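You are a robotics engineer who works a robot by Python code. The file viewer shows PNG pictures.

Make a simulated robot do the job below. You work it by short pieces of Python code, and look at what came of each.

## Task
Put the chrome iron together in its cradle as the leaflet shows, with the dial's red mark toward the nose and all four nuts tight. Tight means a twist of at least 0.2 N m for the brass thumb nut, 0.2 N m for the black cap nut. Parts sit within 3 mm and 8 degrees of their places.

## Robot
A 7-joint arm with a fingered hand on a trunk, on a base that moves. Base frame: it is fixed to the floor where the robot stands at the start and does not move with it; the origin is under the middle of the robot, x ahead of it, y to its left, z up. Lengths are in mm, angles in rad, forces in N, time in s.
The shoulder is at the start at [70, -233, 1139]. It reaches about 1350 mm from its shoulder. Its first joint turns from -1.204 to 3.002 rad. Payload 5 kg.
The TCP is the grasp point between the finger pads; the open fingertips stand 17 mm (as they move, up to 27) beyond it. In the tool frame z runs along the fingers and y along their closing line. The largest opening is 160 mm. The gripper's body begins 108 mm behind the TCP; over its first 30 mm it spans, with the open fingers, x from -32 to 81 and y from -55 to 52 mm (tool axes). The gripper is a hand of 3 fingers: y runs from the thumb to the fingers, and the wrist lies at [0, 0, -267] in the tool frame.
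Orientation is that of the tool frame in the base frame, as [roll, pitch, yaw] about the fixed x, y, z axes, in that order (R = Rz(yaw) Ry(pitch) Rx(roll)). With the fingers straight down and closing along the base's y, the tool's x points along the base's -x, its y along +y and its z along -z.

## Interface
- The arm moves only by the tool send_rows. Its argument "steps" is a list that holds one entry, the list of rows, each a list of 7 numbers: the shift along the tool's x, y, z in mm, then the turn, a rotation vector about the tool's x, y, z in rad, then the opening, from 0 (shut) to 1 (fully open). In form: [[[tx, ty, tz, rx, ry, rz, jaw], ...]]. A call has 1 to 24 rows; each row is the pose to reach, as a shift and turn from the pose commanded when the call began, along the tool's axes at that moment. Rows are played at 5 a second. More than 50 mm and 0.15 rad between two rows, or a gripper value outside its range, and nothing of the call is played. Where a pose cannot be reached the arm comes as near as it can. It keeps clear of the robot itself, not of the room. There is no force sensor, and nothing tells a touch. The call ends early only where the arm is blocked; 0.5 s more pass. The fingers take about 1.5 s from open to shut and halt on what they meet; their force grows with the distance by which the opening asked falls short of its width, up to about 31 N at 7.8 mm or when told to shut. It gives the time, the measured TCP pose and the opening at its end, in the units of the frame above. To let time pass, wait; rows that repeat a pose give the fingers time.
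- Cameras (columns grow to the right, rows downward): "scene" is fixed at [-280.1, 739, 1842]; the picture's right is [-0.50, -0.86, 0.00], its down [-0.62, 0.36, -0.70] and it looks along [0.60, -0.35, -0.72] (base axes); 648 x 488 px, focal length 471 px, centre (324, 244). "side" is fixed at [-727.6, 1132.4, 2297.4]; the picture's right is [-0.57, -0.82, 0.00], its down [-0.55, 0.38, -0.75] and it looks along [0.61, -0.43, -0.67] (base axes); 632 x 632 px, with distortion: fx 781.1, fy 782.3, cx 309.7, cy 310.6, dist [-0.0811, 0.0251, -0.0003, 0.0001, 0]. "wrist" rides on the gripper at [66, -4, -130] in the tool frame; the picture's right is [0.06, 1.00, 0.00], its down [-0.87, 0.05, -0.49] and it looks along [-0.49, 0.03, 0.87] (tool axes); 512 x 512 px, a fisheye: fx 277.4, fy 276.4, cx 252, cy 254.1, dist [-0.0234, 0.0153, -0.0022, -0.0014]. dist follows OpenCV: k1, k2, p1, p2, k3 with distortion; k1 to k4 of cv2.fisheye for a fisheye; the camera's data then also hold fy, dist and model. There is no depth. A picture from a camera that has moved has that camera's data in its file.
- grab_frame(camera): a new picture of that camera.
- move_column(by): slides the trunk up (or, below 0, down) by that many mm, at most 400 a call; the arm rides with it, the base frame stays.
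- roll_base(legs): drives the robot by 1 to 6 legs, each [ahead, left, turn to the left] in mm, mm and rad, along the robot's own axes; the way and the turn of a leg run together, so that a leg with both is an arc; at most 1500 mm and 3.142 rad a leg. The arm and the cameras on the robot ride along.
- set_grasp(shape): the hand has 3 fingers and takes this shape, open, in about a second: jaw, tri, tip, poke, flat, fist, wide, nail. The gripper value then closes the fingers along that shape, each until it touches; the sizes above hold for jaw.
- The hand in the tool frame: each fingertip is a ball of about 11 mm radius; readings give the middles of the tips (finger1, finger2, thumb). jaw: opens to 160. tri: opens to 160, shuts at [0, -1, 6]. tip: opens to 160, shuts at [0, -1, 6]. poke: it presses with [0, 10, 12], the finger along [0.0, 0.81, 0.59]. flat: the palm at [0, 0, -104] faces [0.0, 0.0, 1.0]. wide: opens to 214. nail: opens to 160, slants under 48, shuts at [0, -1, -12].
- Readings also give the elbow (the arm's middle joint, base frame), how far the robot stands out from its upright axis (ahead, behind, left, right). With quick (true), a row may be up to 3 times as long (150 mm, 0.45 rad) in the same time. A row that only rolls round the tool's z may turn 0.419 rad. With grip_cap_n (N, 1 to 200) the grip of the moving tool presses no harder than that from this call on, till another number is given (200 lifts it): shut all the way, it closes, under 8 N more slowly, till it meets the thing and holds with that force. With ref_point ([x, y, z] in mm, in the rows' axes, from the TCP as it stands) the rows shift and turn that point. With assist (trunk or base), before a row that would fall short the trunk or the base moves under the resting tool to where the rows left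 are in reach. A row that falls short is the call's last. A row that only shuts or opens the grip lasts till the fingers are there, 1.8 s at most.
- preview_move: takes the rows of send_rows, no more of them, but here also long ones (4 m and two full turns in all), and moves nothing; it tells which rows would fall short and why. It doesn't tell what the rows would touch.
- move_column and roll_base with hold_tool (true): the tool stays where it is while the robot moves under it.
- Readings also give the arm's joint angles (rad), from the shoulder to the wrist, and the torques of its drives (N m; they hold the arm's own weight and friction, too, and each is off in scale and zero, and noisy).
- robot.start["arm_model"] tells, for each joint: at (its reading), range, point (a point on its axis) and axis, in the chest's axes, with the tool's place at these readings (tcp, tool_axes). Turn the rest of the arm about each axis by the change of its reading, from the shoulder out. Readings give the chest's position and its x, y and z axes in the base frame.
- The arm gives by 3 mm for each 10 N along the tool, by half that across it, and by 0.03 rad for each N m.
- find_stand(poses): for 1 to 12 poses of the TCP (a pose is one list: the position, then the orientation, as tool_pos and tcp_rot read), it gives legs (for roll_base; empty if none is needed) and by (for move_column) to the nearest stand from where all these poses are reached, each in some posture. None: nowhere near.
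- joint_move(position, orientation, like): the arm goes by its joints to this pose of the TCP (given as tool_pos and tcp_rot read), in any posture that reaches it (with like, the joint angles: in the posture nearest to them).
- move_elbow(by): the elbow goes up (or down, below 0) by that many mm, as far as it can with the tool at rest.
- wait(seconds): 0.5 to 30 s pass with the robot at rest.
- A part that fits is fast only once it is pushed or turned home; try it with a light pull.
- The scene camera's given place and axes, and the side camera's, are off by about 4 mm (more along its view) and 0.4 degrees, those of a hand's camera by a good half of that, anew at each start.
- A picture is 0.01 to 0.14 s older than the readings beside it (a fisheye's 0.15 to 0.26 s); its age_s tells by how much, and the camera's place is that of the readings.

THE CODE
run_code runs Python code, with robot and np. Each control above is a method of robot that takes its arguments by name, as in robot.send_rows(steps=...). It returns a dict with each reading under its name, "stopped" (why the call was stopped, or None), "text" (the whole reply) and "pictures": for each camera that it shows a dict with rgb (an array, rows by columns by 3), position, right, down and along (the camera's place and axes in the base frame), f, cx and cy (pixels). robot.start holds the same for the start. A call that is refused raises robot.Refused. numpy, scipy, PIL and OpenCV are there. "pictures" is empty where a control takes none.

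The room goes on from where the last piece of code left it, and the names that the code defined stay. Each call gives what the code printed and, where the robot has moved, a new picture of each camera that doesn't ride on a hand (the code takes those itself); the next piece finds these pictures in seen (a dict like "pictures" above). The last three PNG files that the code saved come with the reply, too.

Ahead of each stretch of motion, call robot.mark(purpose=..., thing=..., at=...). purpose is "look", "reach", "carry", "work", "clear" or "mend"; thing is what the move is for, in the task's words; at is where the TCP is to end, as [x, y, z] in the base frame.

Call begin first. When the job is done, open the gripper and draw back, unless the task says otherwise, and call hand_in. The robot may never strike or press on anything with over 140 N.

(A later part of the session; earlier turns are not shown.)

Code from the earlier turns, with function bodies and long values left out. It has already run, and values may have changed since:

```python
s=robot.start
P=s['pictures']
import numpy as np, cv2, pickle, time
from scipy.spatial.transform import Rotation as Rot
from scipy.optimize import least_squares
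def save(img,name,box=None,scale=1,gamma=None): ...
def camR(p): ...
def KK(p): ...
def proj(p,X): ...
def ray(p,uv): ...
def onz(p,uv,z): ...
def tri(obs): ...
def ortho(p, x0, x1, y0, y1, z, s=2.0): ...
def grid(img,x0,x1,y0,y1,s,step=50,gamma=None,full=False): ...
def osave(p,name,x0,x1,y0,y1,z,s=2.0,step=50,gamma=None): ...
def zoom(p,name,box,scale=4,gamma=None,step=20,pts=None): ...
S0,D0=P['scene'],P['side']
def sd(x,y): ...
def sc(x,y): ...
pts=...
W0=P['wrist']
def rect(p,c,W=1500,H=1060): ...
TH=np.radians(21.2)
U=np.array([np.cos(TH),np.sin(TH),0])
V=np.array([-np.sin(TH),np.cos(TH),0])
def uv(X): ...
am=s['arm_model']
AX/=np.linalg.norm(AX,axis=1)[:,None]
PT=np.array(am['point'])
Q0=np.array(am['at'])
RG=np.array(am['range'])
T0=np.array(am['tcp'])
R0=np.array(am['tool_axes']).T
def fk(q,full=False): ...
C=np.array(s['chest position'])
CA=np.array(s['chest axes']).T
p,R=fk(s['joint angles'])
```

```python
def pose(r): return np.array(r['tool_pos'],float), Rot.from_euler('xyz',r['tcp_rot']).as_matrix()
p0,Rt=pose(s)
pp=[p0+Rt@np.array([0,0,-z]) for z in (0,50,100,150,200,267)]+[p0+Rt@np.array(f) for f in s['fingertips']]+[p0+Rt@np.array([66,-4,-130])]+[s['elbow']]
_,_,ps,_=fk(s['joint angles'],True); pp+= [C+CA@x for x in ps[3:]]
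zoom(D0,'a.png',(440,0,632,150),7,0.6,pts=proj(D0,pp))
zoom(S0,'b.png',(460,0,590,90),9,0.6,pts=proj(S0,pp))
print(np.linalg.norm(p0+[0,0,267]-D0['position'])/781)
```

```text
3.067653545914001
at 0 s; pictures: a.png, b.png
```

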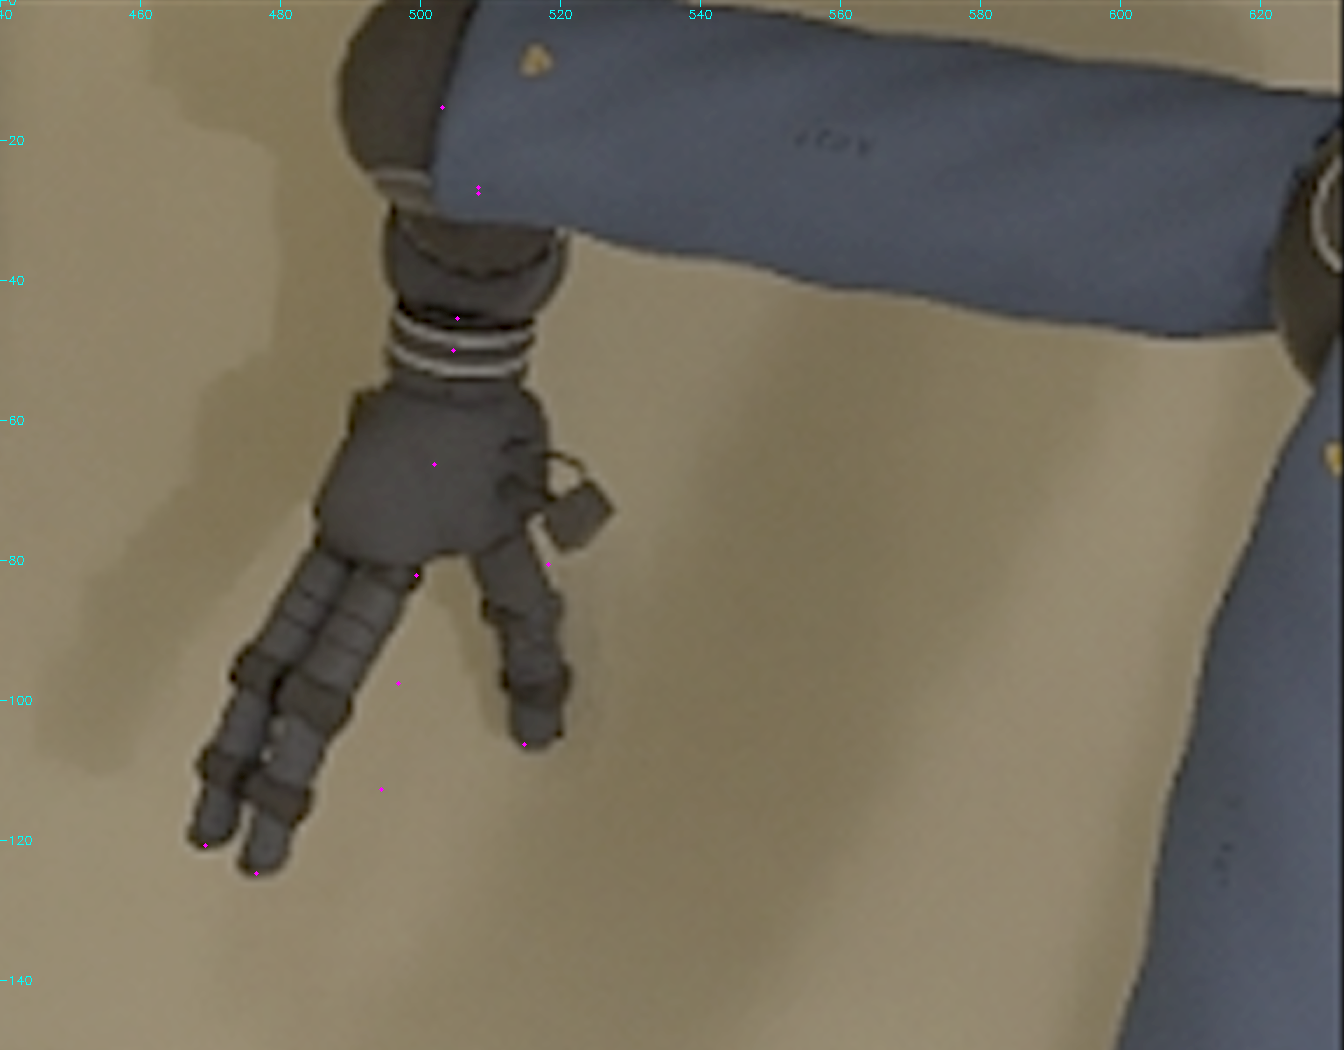

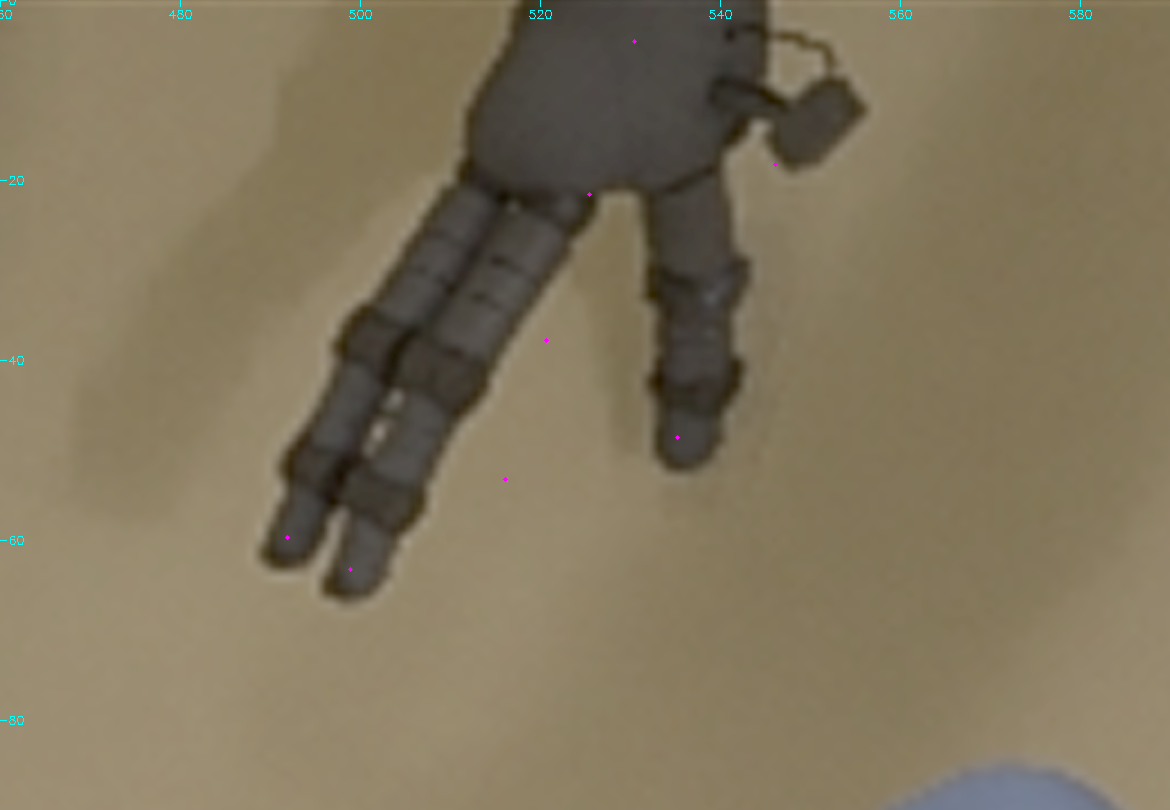

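```python
lib2=r'''
TH=np.radians(21.2); U=np.array([np.cos(TH),np.sin(TH),0]); V=np.array([-np.sin(TH),np.cos(TH),0]); Z=np.array([0,0,1.])
RT=np.array([U,V,Z]).T
def t2b(X): return np.array(X,float)@RT.T
def b2t(X): return np.array(X,float)@RT
def Rz(a): return Rot.from_euler('z',a,degrees=True).as_matrix()
def ori(az,lean=0,lean_az=180):
    # table frame: tool x points to azimuth az; the wrist leans by lean deg toward azimuth lean_az
    a=np.radians(az); x=np.array([np.cos(a),np.sin(a),0]); z=np.array([0,0,-1.]); y=np.cross(z,x)
    R=np.array([x,y,z]).T
    la=np.radians(lean_az); ax=np.cross([0,0,1],[np.cos(la),np.sin(la),0])
    return Rot.from_rotvec(ax*np.radians(lean)).as_matrix()@R
'''
exec(lib2)
def ik(pc,Rc,q0,w=None,fixq=None):
    def f(q):
        p,R=fk(q); 
        return np.r_[(p-pc)/100,Rot.from_matrix(R@Rc.T).as_rotvec()*3,(q-q0)*0.01]
    r=least_squares(f,np.clip(q0,RG[:,0]+.03,RG[:,1]-.03),bounds=(RG[:,0]+.02,RG[:,1]-.02))
    return r.x,np.linalg.norm(r.fun[:6])
poses={'cr90':([430,210,830],ori(90)),'cr270':([430,210,830],ori(270)),'cr180':([430,210,900],ori(180)),'sole':([565,-130,810],ori(180)),'cap':([385,-160,815],ori(180)),'therm':([705,-160,815],ori(180,20)),
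'elem':([690,490,810],ori(270)),'micaB':([565,540,810],ori(90)),'cover':([690,290,820],ori(90)),'handle':([670,70,850],ori(90,25)),'spacer':([385,540,810],ori(180))}
def evalstand(u0,v0,hd,zc,q0=np.array([0.3,0.4,0.2,1.4,0,-1.4,0])):
    Rb=Rz(hd); o=np.array([u0,v0,zc])
    for k,(p,R) in poses.items():
        best=None
        for j7 in(-2,0.5):
            qq=q0.copy(); qq[6]=j7
            q,e=ik(Rb.T@(np.array(p)-o),Rb.T@R,qq)
            if best is None or e<best[1]-1e-3: best=(q,e)
        q,e=best; _,_,ps,_=fk(q,True)
        print('%8s'%k,q,'%.3f'%e,'elbow',(Rb@ps[3]+o).round(),'j5',(Rb@ps[4]+o).round())
evalstand(-100,200,10,1450)
print(robot.preview_move(steps=[[[0,300,0,0,0,0,1]]]))
```

```text
cr90 [-0.09  0.02 -0.31  2.13  0.   -1.99  0.48] 0.169 elbow [ -7. -19. 889.] j5 [ 344.  165. 1045.]
   cr270 [-0.09  0.02 -0.31  2.13 -0.   -1.99 -2.66] 0.169 elbow [ -7. -19. 889.] j5 [ 344.  165. 1045.]
   cr180 [-0.1   0.03 -0.31  2.24 -0.   -1.99 -1.09] 0.530 elbow [-11. -21. 889.] j5 [ 323.  154. 1086.]
    sole [ 0.07  0.03  0.38  1.92  0.   -1.99 -1.78] 0.033 elbow [ 85. -30. 895.] j5 [ 479. -112. 1036.]
     cap [-0.19 -0.11  0.53  2.22  0.   -1.99 -1.94] 0.059 elbow [-73.  17. 895.] j5 [ 301. -127. 1039.]
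   therm [ 0.19 -0.01  0.46  1.79  0.12 -1.62 -1.98] 0.000 elbow [146.  -0. 907.] j5 [ 534. -123. 1032.]
    elem [ 0.52 -0.27 -0.31  1.21 -0.29 -1.79 -2.29] 0.000 elbow [ 273.  194. 1003.] j5 [ 630.  421. 1056.]
   micaB [ 0.52 -0.17 -0.87  1.33  0.93 -1.94  0.12] 0.000 elbow [273. 160. 988.] j5 [ 478.  529. 1043.]
   cover [ 0.47  0.05 -0.55  1.47  0.8  -1.98 -0.1 ] 0.000 elbow [288.  25. 967.] j5 [ 604.  299. 1050.]
  handle [ 0.15  0.23 -0.32  1.92  0.95 -1.64 -0.41] 0.000 elbow [ 141. -108.  914.] j5 [ 482.  108. 1050.]
  spacer [ 0.25 -0.13 -0.9   1.7   0.32 -1.96 -0.79] 0.000 elbow [144. 112. 921.] j5 [ 323.  479. 1041.]
{'stopped': None, 'text': 'every row is in reach\nfingertips at the last pose, as now bent (base frame): [[706.0, -179.0, 1169.0], [736.0, -179.0, 1169.0], [721.0, -361.0, 1171.0]]', 'every row is in reach': '', 'fingertips at the last pose, as now bent (base frame)': [[706.0, -179.0, 1169.0], [736.0, -179.0, 1169.0], [721.0, -361.0, 1171.0]], 'pictures': {}}
at 0 s; pictures: scene, side
```

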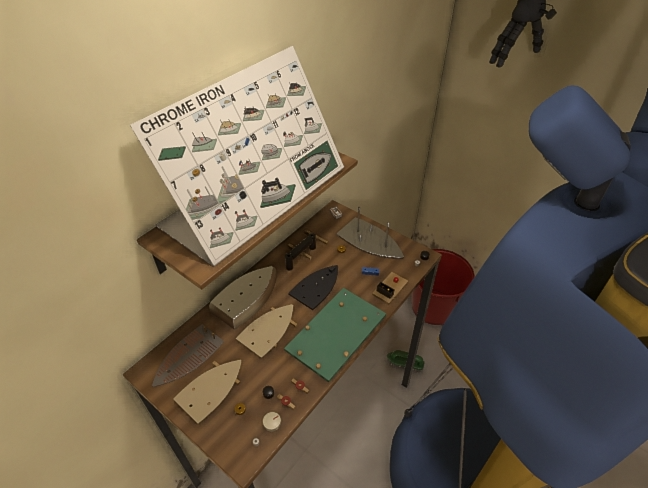

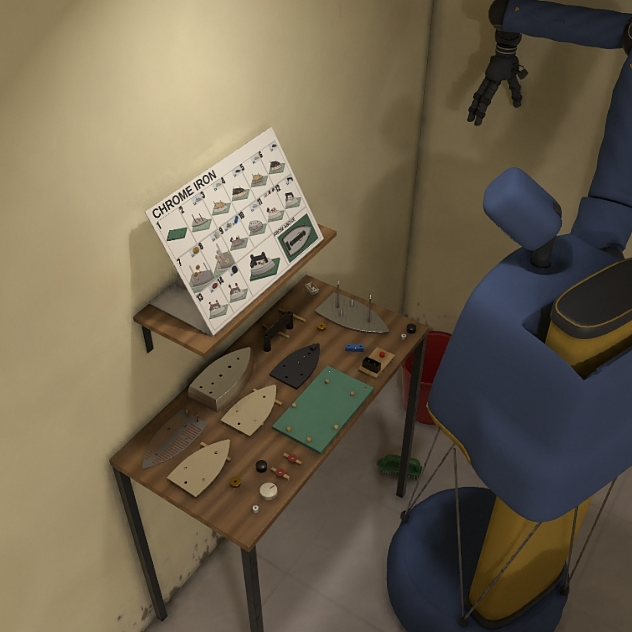

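```python
def ik2(pc,Rc,q0,ez=None):
    def f(q):
        p,R,ps,_=fk(q,True)
        r=np.r_[(p-pc)/100,Rot.from_matrix(R@Rc.T).as_rotvec()*3,(q-q0)*0.003]
        if ez is not None: r=np.r_[r,(ps[3][2]-ez)/3000]
        return r
    r=least_squares(f,np.clip(q0,RG[:,0]+.03,RG[:,1]-.03),bounds=(RG[:,0]+.02,RG[:,1]-.02))
    return r.x,np.linalg.norm(r.fun[:6])
def evalstand(u0,v0,hd,zc,ez,q0=np.array([0.3,0.6,-0.2,1.4,0.4,-1.4,0])):
    Rb=Rz(hd); o=np.array([u0,v0,zc]); print('stand',u0,v0,hd,zc,ez)
    for k,(p,R) in poses.items():
        best=None
        for j7 in(-2,0.5):
            qq=q0.copy(); qq[6]=j7
            q,e=ik2(Rb.T@(np.array(p)-o),Rb.T@R,qq,ez-zc)
            if best is None or e<best[1]-1e-3: best=(q,e)
        q,e=best; _,_,ps,_=fk(q,True)
        print('%8s'%k,q,'%.3f'%e,'elbow',(Rb@ps[3]+o).round(),'j5',(Rb@ps[4]+o).round())
evalstand(-100,200,10,1520,1050)
evalstand(-150,300,10,1520,1050)
evalstand(-50,100,20,1520,1050)
```

```text
stand -100 200 10 1520 1050
    cr90 [ 0.13  0.34 -0.8   1.98  0.94 -1.99  0.08] 0.001 elbow [ 128. -158.  992.] j5 [ 344.  203. 1059.]
   cr270 [ 0.05  0.28 -0.68  1.99  0.74 -1.96 -2.98] 0.001 elbow [  88. -134.  978.] j5 [ 344.  196. 1061.]
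   cr180 [-0.09  0.02 -0.31  2.13 -0.   -1.99 -1.09] 0.169 elbow [ -7. -19. 959.] j5 [ 344.  165. 1115.]
    sole [ 0.05  0.37 -0.11  1.75  1.13 -1.99 -2.39] 0.001 elbow [ 103. -198. 1000.] j5 [ 506.  -67. 1039.]
     cap [-0.3   0.43 -0.08  2.06  1.24 -1.99 -2.4 ] 0.001 elbow [ -64. -264. 1023.] j5 [ 327.  -96. 1044.]
   therm [ 0.31 -0.11  0.49  1.61  1.08 -1.43 -2.98] 0.000 elbow [197.  62. 998.] j5 [ 595.  -68. 1073.]
    elem [ 0.51 -0.24 -0.39  1.1  -0.01 -1.66 -2.5 ] 0.000 elbow [ 271.  183. 1066.] j5 [ 615.  434. 1068.]
   micaB [ 0.46 -0.24 -0.79  1.19  1.04 -1.77 -0.04] 0.000 elbow [ 238.  189. 1051.] j5 [ 473.  544. 1058.]
   cover [ 0.52  0.04 -0.67  1.27  1.3  -1.93 -0.53] 0.000 elbow [ 306.   40. 1050.] j5 [ 614.  334. 1054.]
  handle [ 0.23 -0.38  0.27  1.79  1.28 -1.18 -1.45] 0.000 elbow [ 123.  209. 1018.] j5 [ 533.  157. 1120.]
  spacer [ 0.44 -0.08 -1.26  1.49  1.27 -1.99 -1.41] 0.000 elbow [ 236.  106. 1023.] j5 [ 300.  527. 1039.]
stand -150 300 10 1520 1050
    cr90 [ 0.06  0.35 -0.55  1.96  0.93 -1.99 -0.16] 0.001 elbow [ 48. -74. 991.] j5 [ 345.  224. 1059.]
   cr270 [-0.   -0.36  0.38  1.96 -0.93 -1.99 -2.48] 0.001 elbow [-42. 274. 991.] j5 [ 362.  157. 1059.]
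   cr180 [-0.07  0.   -0.08  2.11 -0.   -1.99 -1.32] 0.169 elbow [-47.  87. 959.] j5 [ 336.  186. 1115.]
    sole [ 0.14  0.39  0.01  1.56  1.23 -1.99 -2.66] 0.000 elbow [ 104. -107. 1015.] j5 [ 525.  -54. 1039.]
     cap [-0.21  0.33  0.21  1.92  1.08 -1.99 -2.59] 0.001 elbow [ -82. -115.  998.] j5 [ 340.  -87. 1044.]
   therm [ 0.44 -0.04  0.68  1.44  0.9  -1.4  -2.98] 0.000 elbow [ 220.  128. 1027.] j5 [ 594.  -68. 1076.]
    elem [ 0.51 -0.17 -0.28  1.14 -0.02 -1.68 -2.62] 0.000 elbow [ 235.  240. 1058.] j5 [ 609.  444. 1067.]
   micaB [ 0.51 -0.12 -0.8   1.22  1.28 -1.87 -0.33] 0.000 elbow [ 228.  226. 1050.] j5 [ 480.  569. 1049.]
   cover [ 0.51  0.07 -0.47  1.24  1.22 -1.88 -0.64] 0.000 elbow [ 260.  114. 1050.] j5 [ 618.  344. 1058.]
  handle [ 0.41 -0.38  0.58  1.7   1.2  -1.18 -1.64] 0.000 elbow [ 160.  314. 1049.] j5 [ 548.  157. 1127.]
  spacer [ 0.39  0.07 -1.13  1.62  1.19 -1.99 -1.46] 0.000 elbow [ 183.  122. 1009.] j5 [ 299.  531. 1039.]
stand -50 100 20 1520 1050
    cr90 [ 0.14  0.37 -0.91  2.03  0.98 -1.99  0.33] 0.001 elbow [ 244. -226.  998.] j5 [ 348.  182. 1059.]
   cr270 [ 0.14  0.37 -0.91  2.03  0.98 -1.99 -2.81] 0.001 elbow [ 244. -226.  998.] j5 [ 348.  182. 1059.]
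   cr180 [-0.13  0.05 -0.37  2.17 -0.   -1.99 -0.85] 0.162 elbow [  61. -117.  960.] j5 [ 357.  146. 1116.]
    sole [-0.14  0.4  -0.11  1.94  1.15 -1.99 -2.17] 0.001 elbow [ 133. -305. 1003.] j5 [ 494.  -82. 1039.]
     cap [-0.48  0.43 -0.13  2.22  1.29 -1.9  -2.17] 0.000 elbow [ -20. -377. 1049.] j5 [ 311. -110. 1051.]
   therm [ 0.13 -0.08  0.43  1.8   1.31 -1.47 -2.98] 0.001 elbow [184. -28. 971.] j5 [ 597.  -68. 1069.]
    elem [ 0.49 -0.21 -0.37  1.15  0.01 -1.68 -2.38] 0.000 elbow [ 317.  129. 1056.] j5 [ 622.  426. 1066.]
   micaB [ 0.47 -0.23 -0.76  1.18  1.01 -1.77  0.12] 0.000 elbow [ 290.  144. 1052.] j5 [ 473.  529. 1058.]
   cover [ 0.48  0.12 -0.72  1.39  1.31 -1.99 -0.31] 0.000 elbow [ 373.  -39. 1038.] j5 [ 608.  316. 1049.]
  handle [-0.04  0.26 -0.3   1.97  0.58 -1.51  0.12] 0.001 elbow [ 153. -213.  976.] j5 [ 470.   59. 1058.]
  spacer [ 0.47 -0.12 -1.24  1.4   1.34 -1.99 -1.33] 0.000 elbow [ 300.   93. 1034.] j5 [ 302.  519. 1039.]
at 0 s; pictures: none, as the robot has not moved
```

```python
lib3=r'''
ST={'r':robot.start}; PICS={}; LOG=[]
def pose(r=None):
    r=r or ST['r']
    return b2t(r['tool_pos']), RT.T@Rot.from_euler('xyz',r['tcp_rot']).as_matrix()
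def totab(p):
    q=dict(p)
    for k in('position','right','down','along'): q[k]=b2t(p[k])
    return q
def azof(R):
    return np.degrees(np.arctan2(R[1,0],R[0,0]))%360
def show(r=None):
    r=r or ST['r']; p,R=pose(r)
    print('t %.1f'%r['clock'],'p',p,'az %.2f'%azof(R),'z',R[:,2].round(3).tolist(),'open',r['opening'],'stop',r['stopped'])
    print('   q',r['joint angles'],'elb',b2t(r['elbow']).round(),'chest z',r['chest position'][2],'tq',r['joint torques'])
def upd(r,quiet=False):
    ST['r']=r; LOG.append({k:v for k,v in r.items() if k!='pictures'})
    if not quiet: show(r)
    return r
def snap(name,cam='wrist'):
    r=robot.grab_frame(camera=cam); p=totab(r['pictures'][cam])
    rr=r if 'tool_pos' in r else ST['r']
    p['tp'],p['tR']=pose(rr); p['tips']=rr.get('fingertips'); p['q']=rr.get('joint angles')
    PICS[name]=p; pickle.dump(p,open('pic_%s.pkl'%name,'wb')); return p
def rel(p0,R0,p,R): return np.r_[R0.T@(np.array(p,float)-p0),Rot.from_matrix(R0.T@R).as_rotvec()]
def plan(wps,p0,R0,j0,step=40,rstep=0.13):
    # wps: (p,R,jaw[,step]) ; None keeps the value before
    out=[]
    for w in wps:
        p=p0 if w[0] is None else np.array(w[0],float); R=R0 if w[1] is None else w[1]; j=j0 if w[2] is None else w[2]
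        st=w[3] if len(w)>3 else step
        rv=Rot.from_matrix(R0.T@R).as_rotvec()
        n=max(1,int(np.ceil(max(np.linalg.norm(p-p0)/st,np.linalg.norm(rv)/rstep)-1e-6)))
        for i in range(1,n+1):
            t=i/n; out.append((p0+(p-p0)*t,R0@Rot.from_rotvec(rv*t).as_matrix(),j0+(j-j0)*t))
        p0,R0,j0=p,R,j
    return out
def mkrows(seq,p0,R0): return [[float(x) for x in np.r_[rel(p0,R0,p,R),np.clip(j,0,1)]] for p,R,j in seq]
def go(wps,step=40,rstep=0.13,preview=False,quiet=False,**kw):
    seq=plan(wps,ST['cp'],ST['cR'],ST['jaw'],step,rstep)
    if preview:
        idx=np.unique(np.linspace(0,len(seq)-1,min(24,len(seq))).round().astype(int))
        r=robot.preview_move(steps=[mkrows([seq[i] for i in idx],ST['cp'],ST['cR'])]); print(len(seq),'rows:',r['text'].split('fingertips at')[0].strip()); return r
    while seq:
        part,seq=seq[:24],seq[24:]
        r=robot.send_rows(steps=[mkrows(part,ST['cp'],ST['cR'])],**kw)
        ST['cp'],ST['cR'],ST['jaw']=part[-1]
        upd(r,True)
        if r['stopped']:
            print('STOPPED',r['text']); ST['cp'],ST['cR']=pose(r); break
    if not quiet:
        show(); p,R=pose(); print('   meas-cmd',p-ST['cp'],np.degrees(Rot.from_matrix(R@ST['cR'].T).as_rotvec()))
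    return ST['r']
def sync(): ST['cp'],ST['cR']=pose()
def mark(purpose,thing,at): robot.mark(purpose=purpose,thing=thing,at=[float(x) for x in t2b(at)])
def grab(p,name,scale=2,gamma=0.8): zoom(p,name,(0,0,p['rgb'].shape[1],p['rgb'].shape[0]),scale,gamma,step=50)
'''
exec(lib3); open('lib2.py','w').write(lib2); open('lib3.py','w').write(lib3)
sync(); ST['jaw']=1.0; show()
PICS['S0']=totab(S0); PICS['D0']=totab(D0); PICS['W0']=totab(W0); PICS['W0']['tp'],PICS['W0']['tR']=pose()
W1=([440,-260,1010],ori(200,20,200),0.8)
go([W1],preview=True)
Rb=Rz(-21.2)
print(ik2(Rb.T@(np.array(W1[0])-[0,0,1139]),Rb.T@W1[1],np.array(s['joint angles'])))
```

```text
t 0.0 p [ 467.68 -793.85 1173.7 ] az 158.71 z [-0.001, 0.001, -1.0] open 159.9 stop None
   q [-0.349, 2.562, 0.18, 1.552, -1.187, 0.908, 0.452] elb [  53. -594. 1569.] chest z 1138.6 tq [36.75, 25.84, 10.64, -13.88, 0.0, 0.01, 0.09]
14 rows: would fall short: row 14 (row 14: joint 2, 4 at its end (1 is at the shoulder); short by 31.0 mm and 0.052 rad; the last pose is in reach with the trunk moved by -50.0 mm; with assist the robot looks for a place from which the rows are in reach)
(array([-0.47,  2.55,  0.85,  2.49, -0.7 ,  0.26,  1.1 ]), np.float64(0.14938098503716923))
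at 0 s; pictures: scene, side
```

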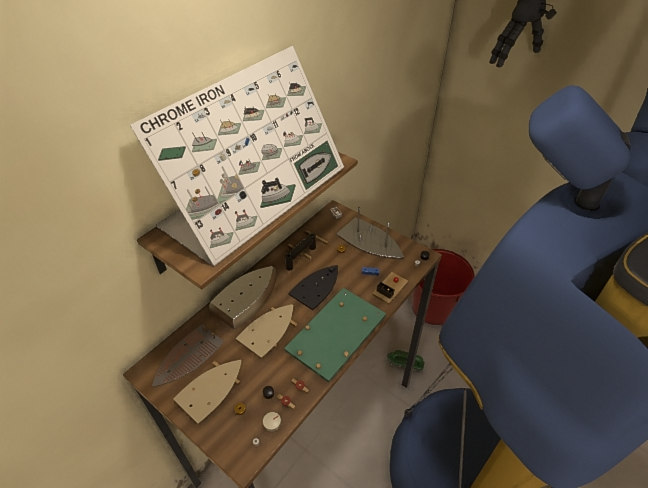

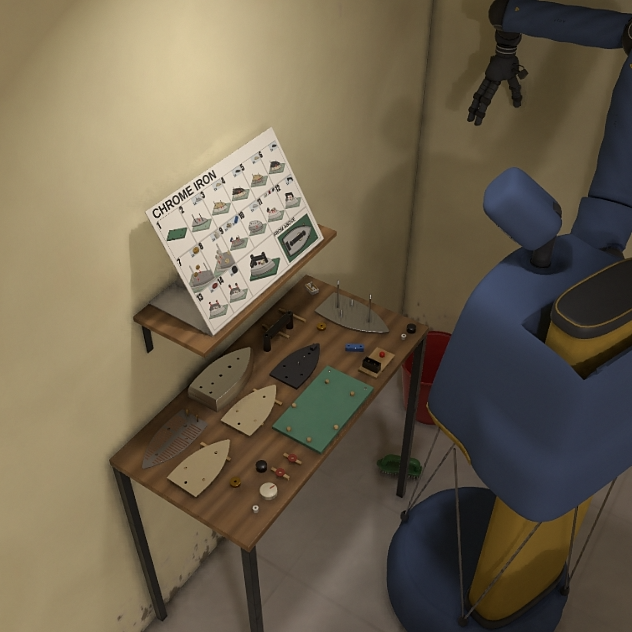

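```python
W1=([440,-560,1130],ori(315,20,315),1.0)
go([W1],preview=True)
q,e=ik2(Rb.T@(np.array(W1[0])-[0,0,1139]),Rb.T@W1[1],np.array(s['joint angles'])); print(q,e,Rb@fk(q,True)[2].T+np.array([[0],[0],[1139]]))
print(onz(PICS['W0'],[(200,35),(300,8),(330,0),(250,0),(420,20),(480,45)],0))
```

```text
22 rows: every row is in reach
[-0.43  2.55  0.44  1.81 -1.3   1.1  -2.02] 2.0492227723184334e-05 [[  10.98  -20.84   -1.14   81.96  490.59  504.43  491.18]
 [-154.21 -236.25 -344.63 -597.79 -558.68 -624.49 -611.2 ]
 [1140.4  1140.9  1268.37 1559.85 1446.54 1380.65 1328.95]]
[[ -45.36 -875.54    0.  ]
 [ -48.48 -403.14    0.  ]
 [ -70.06 -247.13    0.  ]
 [-148.25 -607.75    0.  ]
 [  63.22  223.8     0.  ]
 [ 192.33  650.89    0.  ]]
at 0 s; pictures: scene, side
```

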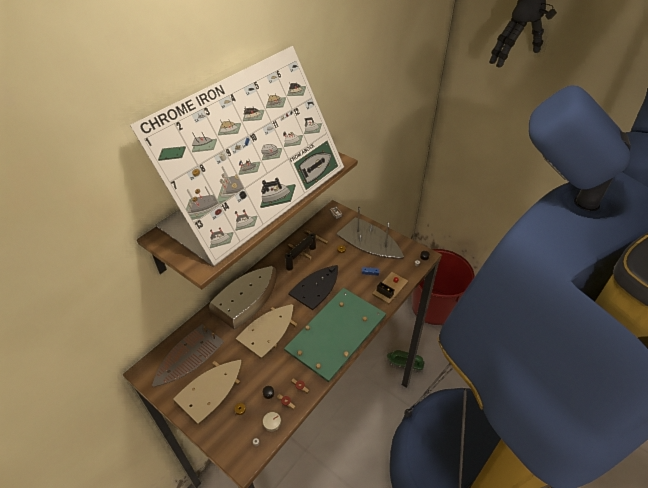

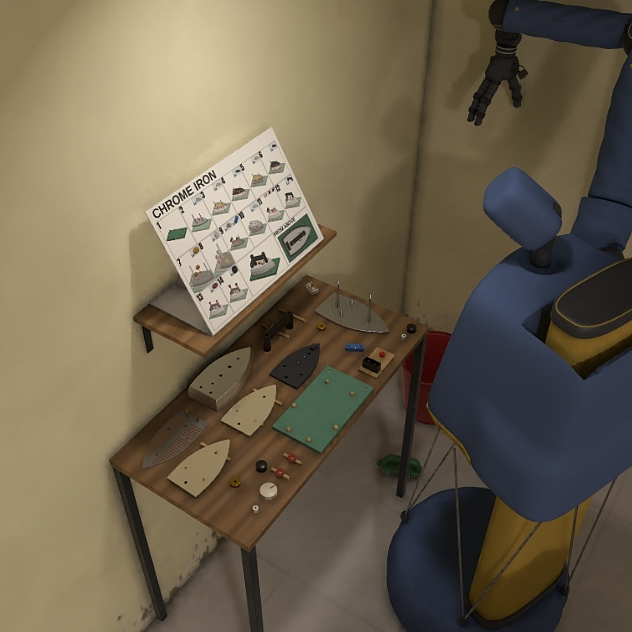

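```python
mark('look','floor behind the robot and the shelf',W1[0])
go([W1])
p=snap('L1'); grab(p,'a.png'); print({k:v for k,v in p.items() if k!='rgb'})
```

```text
STOPPED clock: 0.9
tool_pos: [717.9, -566.7, 1172.6]
tcp_rot: [3.129, 0.005, -3.071]
opening: 160.0
shape: jaw
fingertips: [[14.7, 90.5, 6.0], [-14.9, 89.4, 6.3], [-1.0, -91.8, 4.8]]
joint angles: [-0.344, 2.543, 0.201, 1.564, -1.203, 0.897, 0.387]
joint torques: [34.04, 24.31, 10.9, -14.05, -0.07, 0.11, 0.23]
elbow: [262.8, -542.4, 1566.7]
joints allow a turn about the tool's z of: [2.618, -3.316]
trunk travel left (down, up): [-529.0, 411.0]
robot x, y, heading: [-0.5, 1.3, -0.0]
stands out: [776.0, 280.0, 280.0, 672.0]
chest position: [3.6, -5.1, 1138.3]
chest axes: [[1.0, -0.0001, -0.0032], [0.0001, 1.0, 0.004], [0.0032, -0.004, 1.0]]
stopped in row 2: the arm was blocked; the commanded pose is now the measured one
t 0.9 p [ 464.38 -787.96 1172.6 ] az 162.84 z [0.008, 0.011, -1.0] open 160.0 stop stopped in row 2: the arm was blocked; the commanded pose is now the measured one
   q [-0.344, 2.543, 0.201, 1.564, -1.203, 0.897, 0.387] elb [  49. -601. 1567.] chest z 1138.3 tq [34.04, 24.31, 10.9, -14.05, -0.07, 0.11, 0.23]
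   meas-cmd [0. 0. 0.] [0. 0. 0.]
{'position': array([ 400.55, -773.07, 1301.5 ]), 'right': array([0.23, 0.97, 0.01]), 'down': array([ 0.84, -0.21,  0.49]), 'along': array([ 0.48, -0.11, -0.87]), 'f': 277.4, 'cx': 252.0, 'cy': 254.1, 'fy': 276.4, 'dist': array([-0.02,  0.02, -0.  , -0.  ]), 'model': 'fisheye', 'age_s': 0.255, 'tp': array([ 464.38, -787.96, 1172.6 ]), 'tR': array([[-0.96,  0.29,  0.01],
       [ 0.29,  0.96,  0.01],
       [-0.  ,  0.01, -1.  ]]), 'tips': [[14.7, 90.5, 6.0], [-14.9, 89.4, 6.3], [-1.0, -91.8, 4.8]], 'q': [-0.344, 2.543, 0.201, 1.564, -1.203, 0.897, 0.387]}
at 1 s; pictures: scene, side, a.png
```

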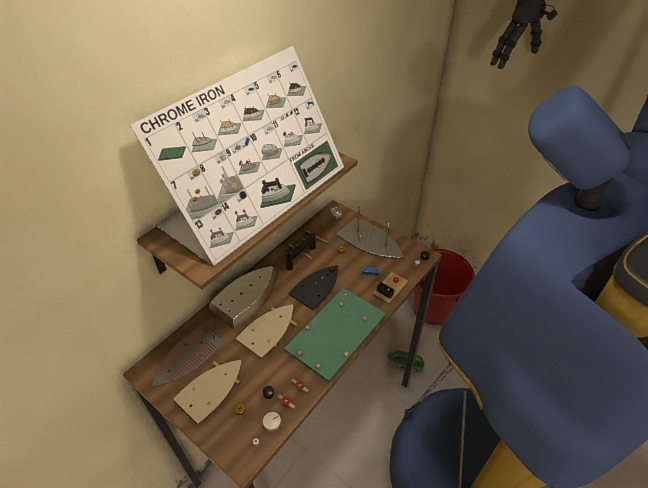

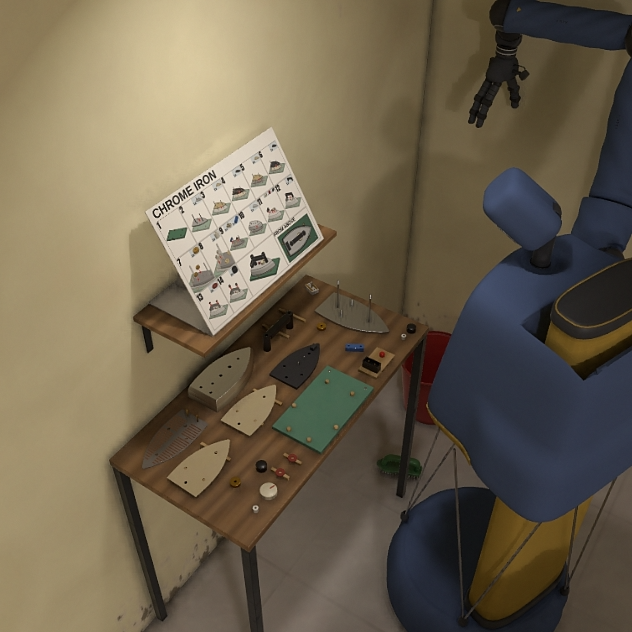

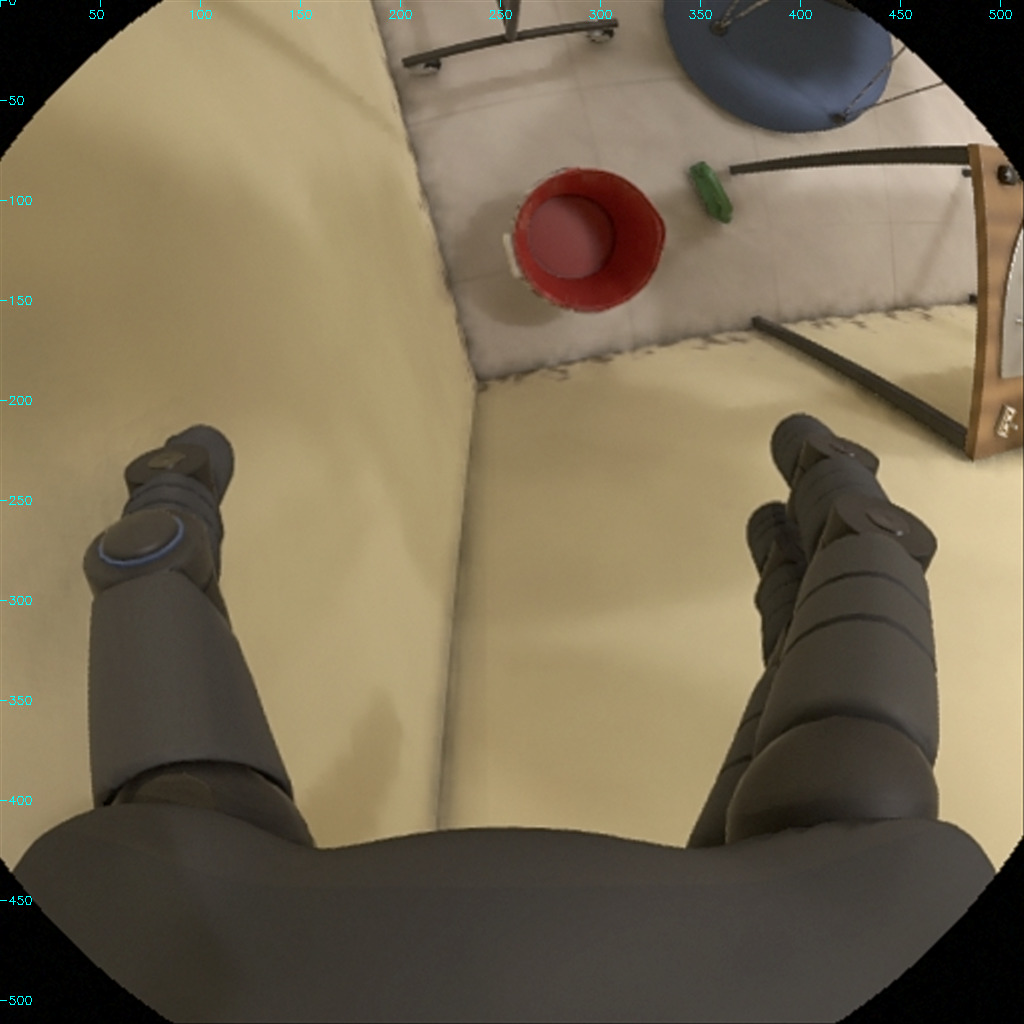

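```python
p=PICS['L1']
print(onz(p,[(202,31),(255,19),(308,11)],80), onz(p,[(212,37),(300,20)],0))
b=onz(p,[(255,19)],80)[0]
col=[[b[0],b[1],z] for z in range(0,2001,250)]
print(proj(PICS['D0'],col).round(), proj(PICS['S0'],col).round(), proj(p,col).round())
zoom(p,'a.png',(150,0,400,100),5,0.7)
zoom(seen['side'],'b.png',(432,0,632,632),2,0.6,pts=proj(PICS['D0'],col))
for r in LOG: print(r['joint angles'],r['joint torques'])
```

```text
[[ -19.63 -873.86   80.  ]
 [ -16.14 -646.45   80.  ]
 [ -19.26 -414.56   80.  ]] [[  -1.93 -844.74    0.  ]
 [  -2.62 -440.28    0.  ]]
[[ 549.  455.]
 [ 564.  410.]
 [ 581.  360.]
 [ 600.  302.]
 [ 621.  235.]
 [ 646.  159.]
 [ 673.   69.]
 [ 705.  -36.]
 [ 743. -160.]] [[ 530.  355.]
 [ 549.  322.]
 [ 572.  283.]
 [ 601.  235.]
 [ 637.  174.]
 [ 684.   95.]
 [ 747.  -12.]
 [ 837. -165.]
 [ 977. -400.]] [[  255.    24.]
 [  256.     5.]
 [  258.   -23.]
 [  262.   -69.]
 [  269.  -141.]
 [  275.  -123.]
 [  162.  1170.]
 [ -676.  5038.]
 [-6591.  6988.]]
[-0.344, 2.543, 0.201, 1.564, -1.203, 0.897, 0.387] [34.04, 24.31, 10.9, -14.05, -0.07, 0.11, 0.23]
at 1 s; pictures: a.png, b.png
```

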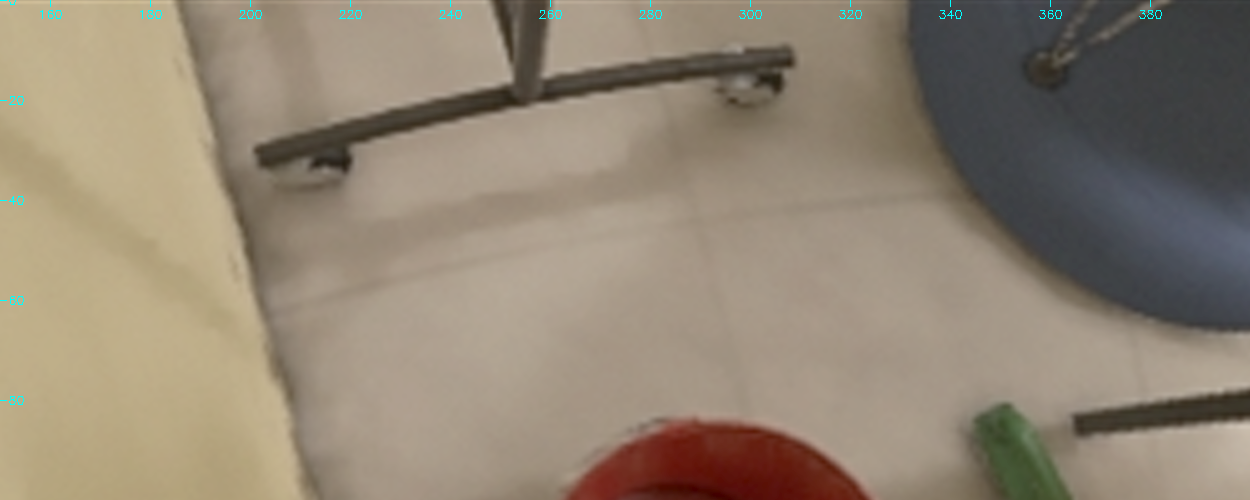

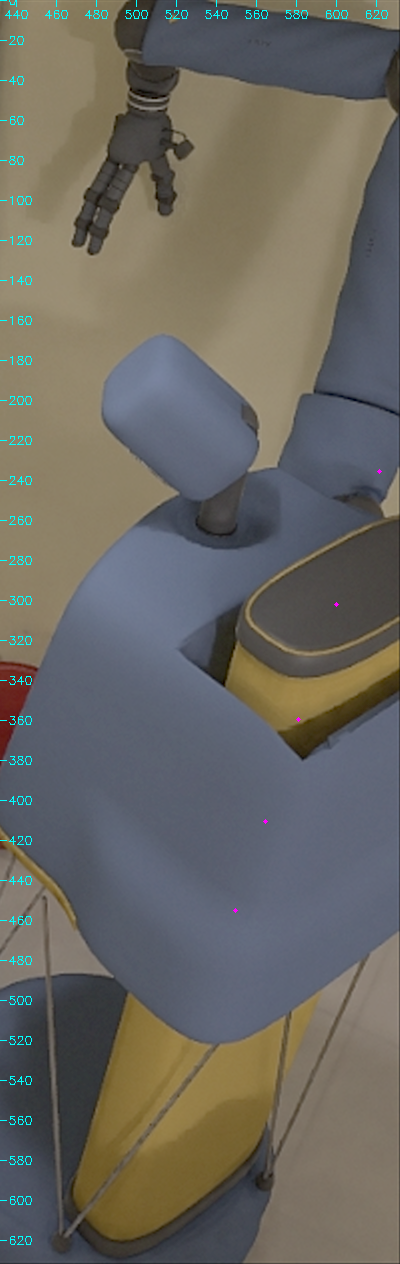

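```python
for nm in('D0','S0'):
    q=PICS[nm]; h,w=q['rgb'].shape[:2]
    print(nm,onz(q,[(x,h-1) for x in np.linspace(200,w-1,6)],0).round())
print(onz(PICS['W0'],[(199.5,35),(251,19),(303.5,8.5)],80))
d=t2b([0,250,0])
mark('mend','get the elbow clear of the wheeled stand',pose()[0]+[0,250,0])
r=upd(robot.roll_base(legs=[[float(d[0]),float(d[1]),0.0]])); sync(); print(r['text'])
p=snap('L2'); grab(p,'a.png')
```

```text
D0 [[ 624.  589.    0.]
 [ 406.  441.    0.]
 [ 187.  294.    0.]
 [ -34.  149.    0.]
 [-257.    4.    0.]
 [-483. -140.    0.]]
S0 [[ 709.  634.    0.]
 [ 455.  431.    0.]
 [ 202.  227.    0.]
 [ -52.   24.    0.]
 [-306. -179.   -0.]
 [-560. -382.   -0.]]
[[ -18.65 -871.29   80.  ]
 [ -18.06 -644.08   80.  ]
 [ -15.28 -411.81   80.  ]]
t 3.1 p [ 465.3  -536.15 1174.3 ] az 162.84 z [0.008, 0.011, -1.0] open 160.0 stop None
   q [-0.342, 2.543, 0.204, 1.566, -1.203, 0.897, 0.389] elb [  48. -350. 1569.] chest z 1138.4 tq [34.59, 24.89, 10.04, -14.28, 0.12, 0.02, 0.1]
clock: 3.1
tool_pos: [627.7, -331.6, 1174.3]
tcp_rot: [3.129, 0.005, -3.071]
opening: 160.0
shape: jaw
fingertips: [[14.7, 90.5, 6.0], [-14.9, 89.4, 6.3], [-1.0, -91.8, 4.8]]
joint angles: [-0.342, 2.543, 0.204, 1.566, -1.203, 0.897, 0.389]
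joint torques: [34.59, 24.89, 10.04, -14.28, 0.12, 0.02, 0.1]
elbow: [171.5, -308.9, 1569.4]
trunk travel left (down, up): [-529.0, 411.0]
robot x, y, heading: [-88.6, 230.4, 0.003]
stands out: [775.0, 280.0, 280.0, 670.0]
chest position: [-87.1, 227.9, 1138.4]
chest axes: [[1.0, -0.0004, -0.0032], [0.0004, 1.0, 0.0042], [0.0032, -0.0042, 1.0]]
at 3 s; pictures: scene, side, a.png
```

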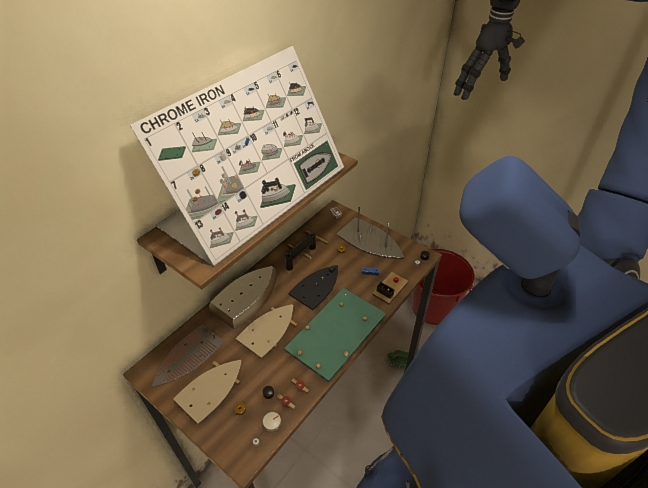

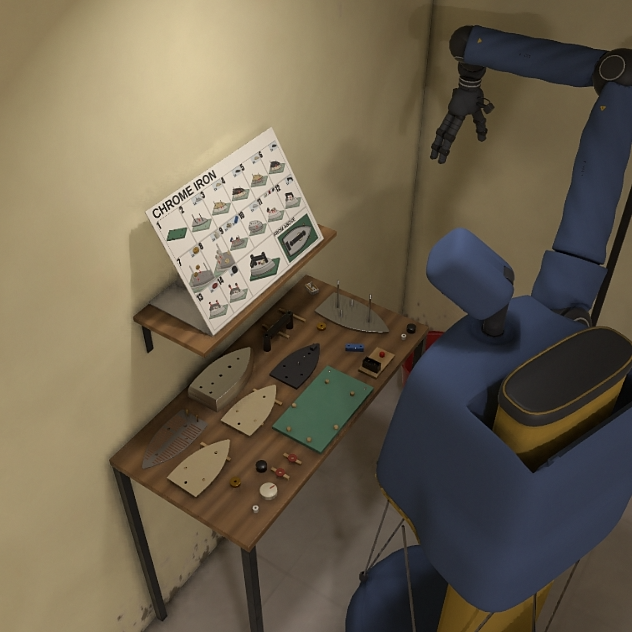

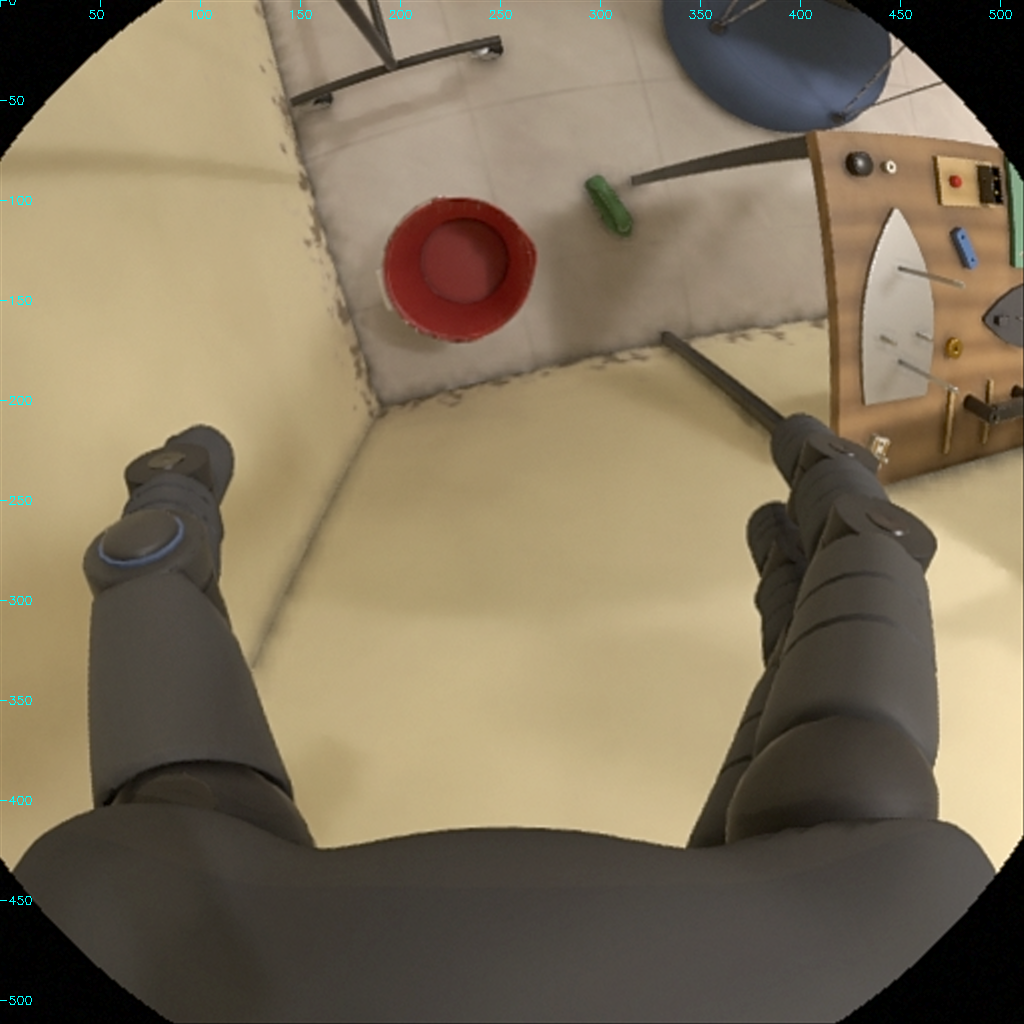

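```python
W1=([440,-380,1100],ori(305,22,305),1.0)
r=go([W1],preview=True)
mark('look','floor behind the robot and the shelf',W1[0])
if 'every row' in r['text']:
    go([W1])
    p=snap('L3'); grab(p,'a.png')
```

```text
20 rows: every row is in reach
t 7.6 p [ 441.6  -379.91 1099.3 ] az 305.17 z [-0.218, 0.302, -0.928] open 160.0 stop None
   q [-0.435, 2.543, 0.304, 1.742, -1.222, 1.131, -1.944] elb [  84. -366. 1552.] chest z 1138.5 tq [37.53, 22.28, 10.64, -12.32, -0.35, 0.55, 0.15]
   meas-cmd [ 1.6   0.09 -0.7 ] [-0.23  0.13  0.27]
at 8 s; pictures: scene, side, a.png
```

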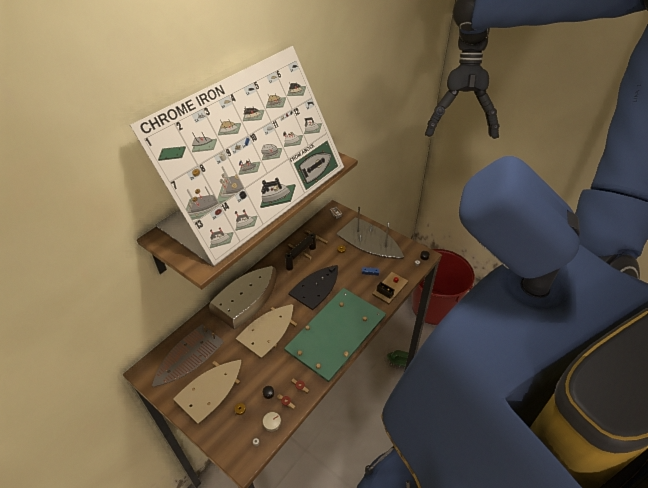

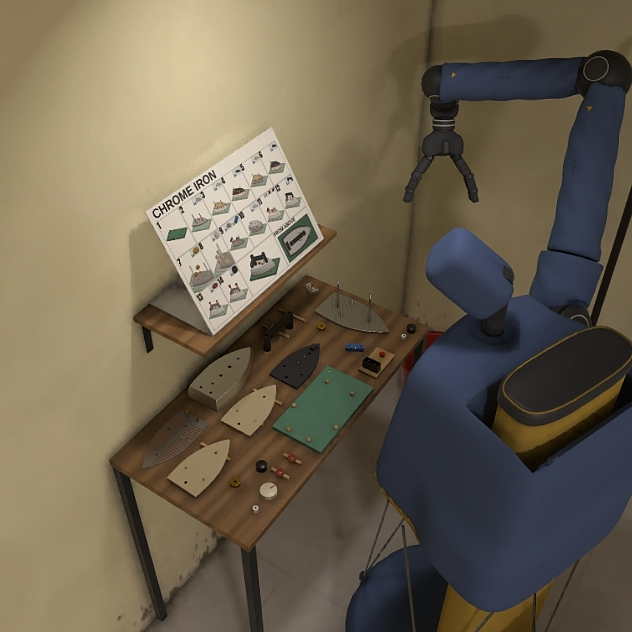

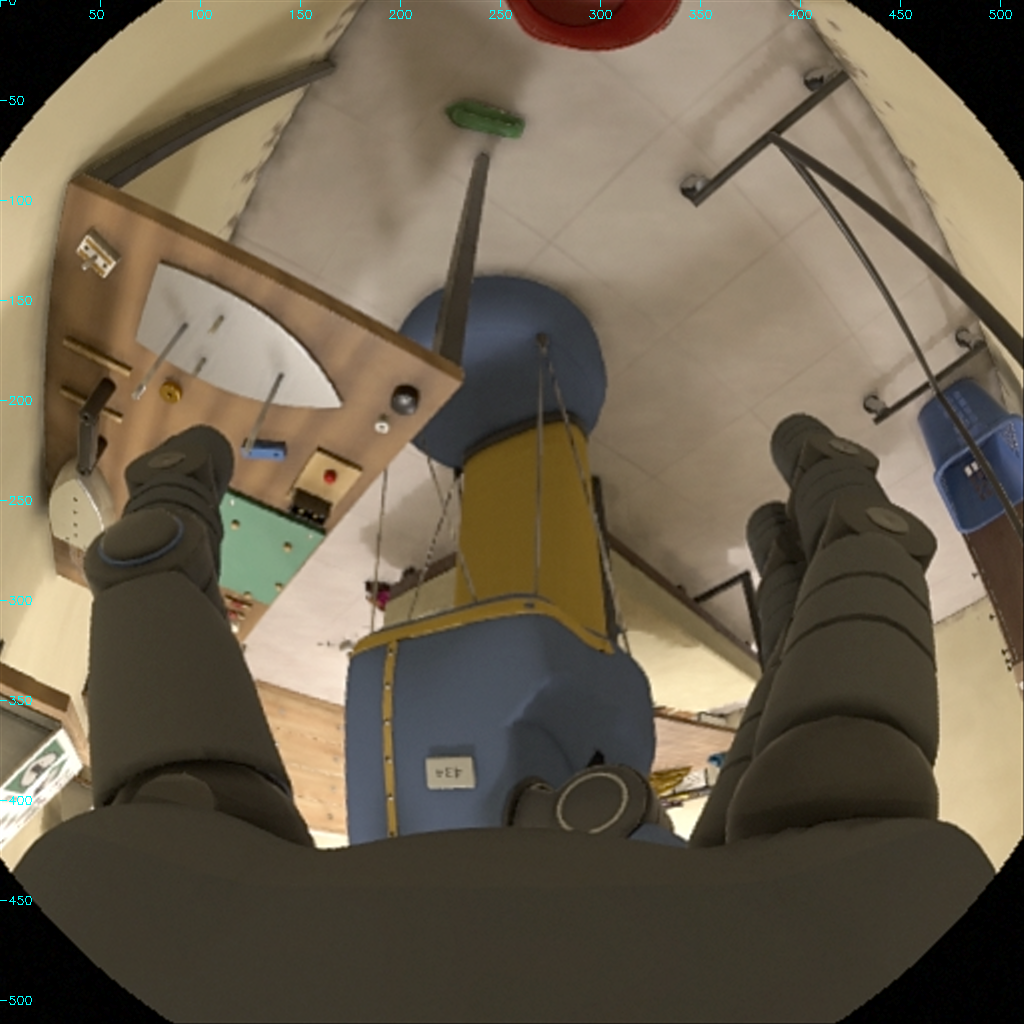

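```python
p=PICS['L3']
zoom(p,'a.png',(160,200,420,420),4.5,0.7)
zoom(p,'b.png',(0,300,90,430),9,0.9,step=10)
osave(p,'c.png',-2200,800,-1100,2200,0,0.33,step=200,gamma=0.7)
```

```text
at 8 s; pictures: a.png, b.png, c.png
```

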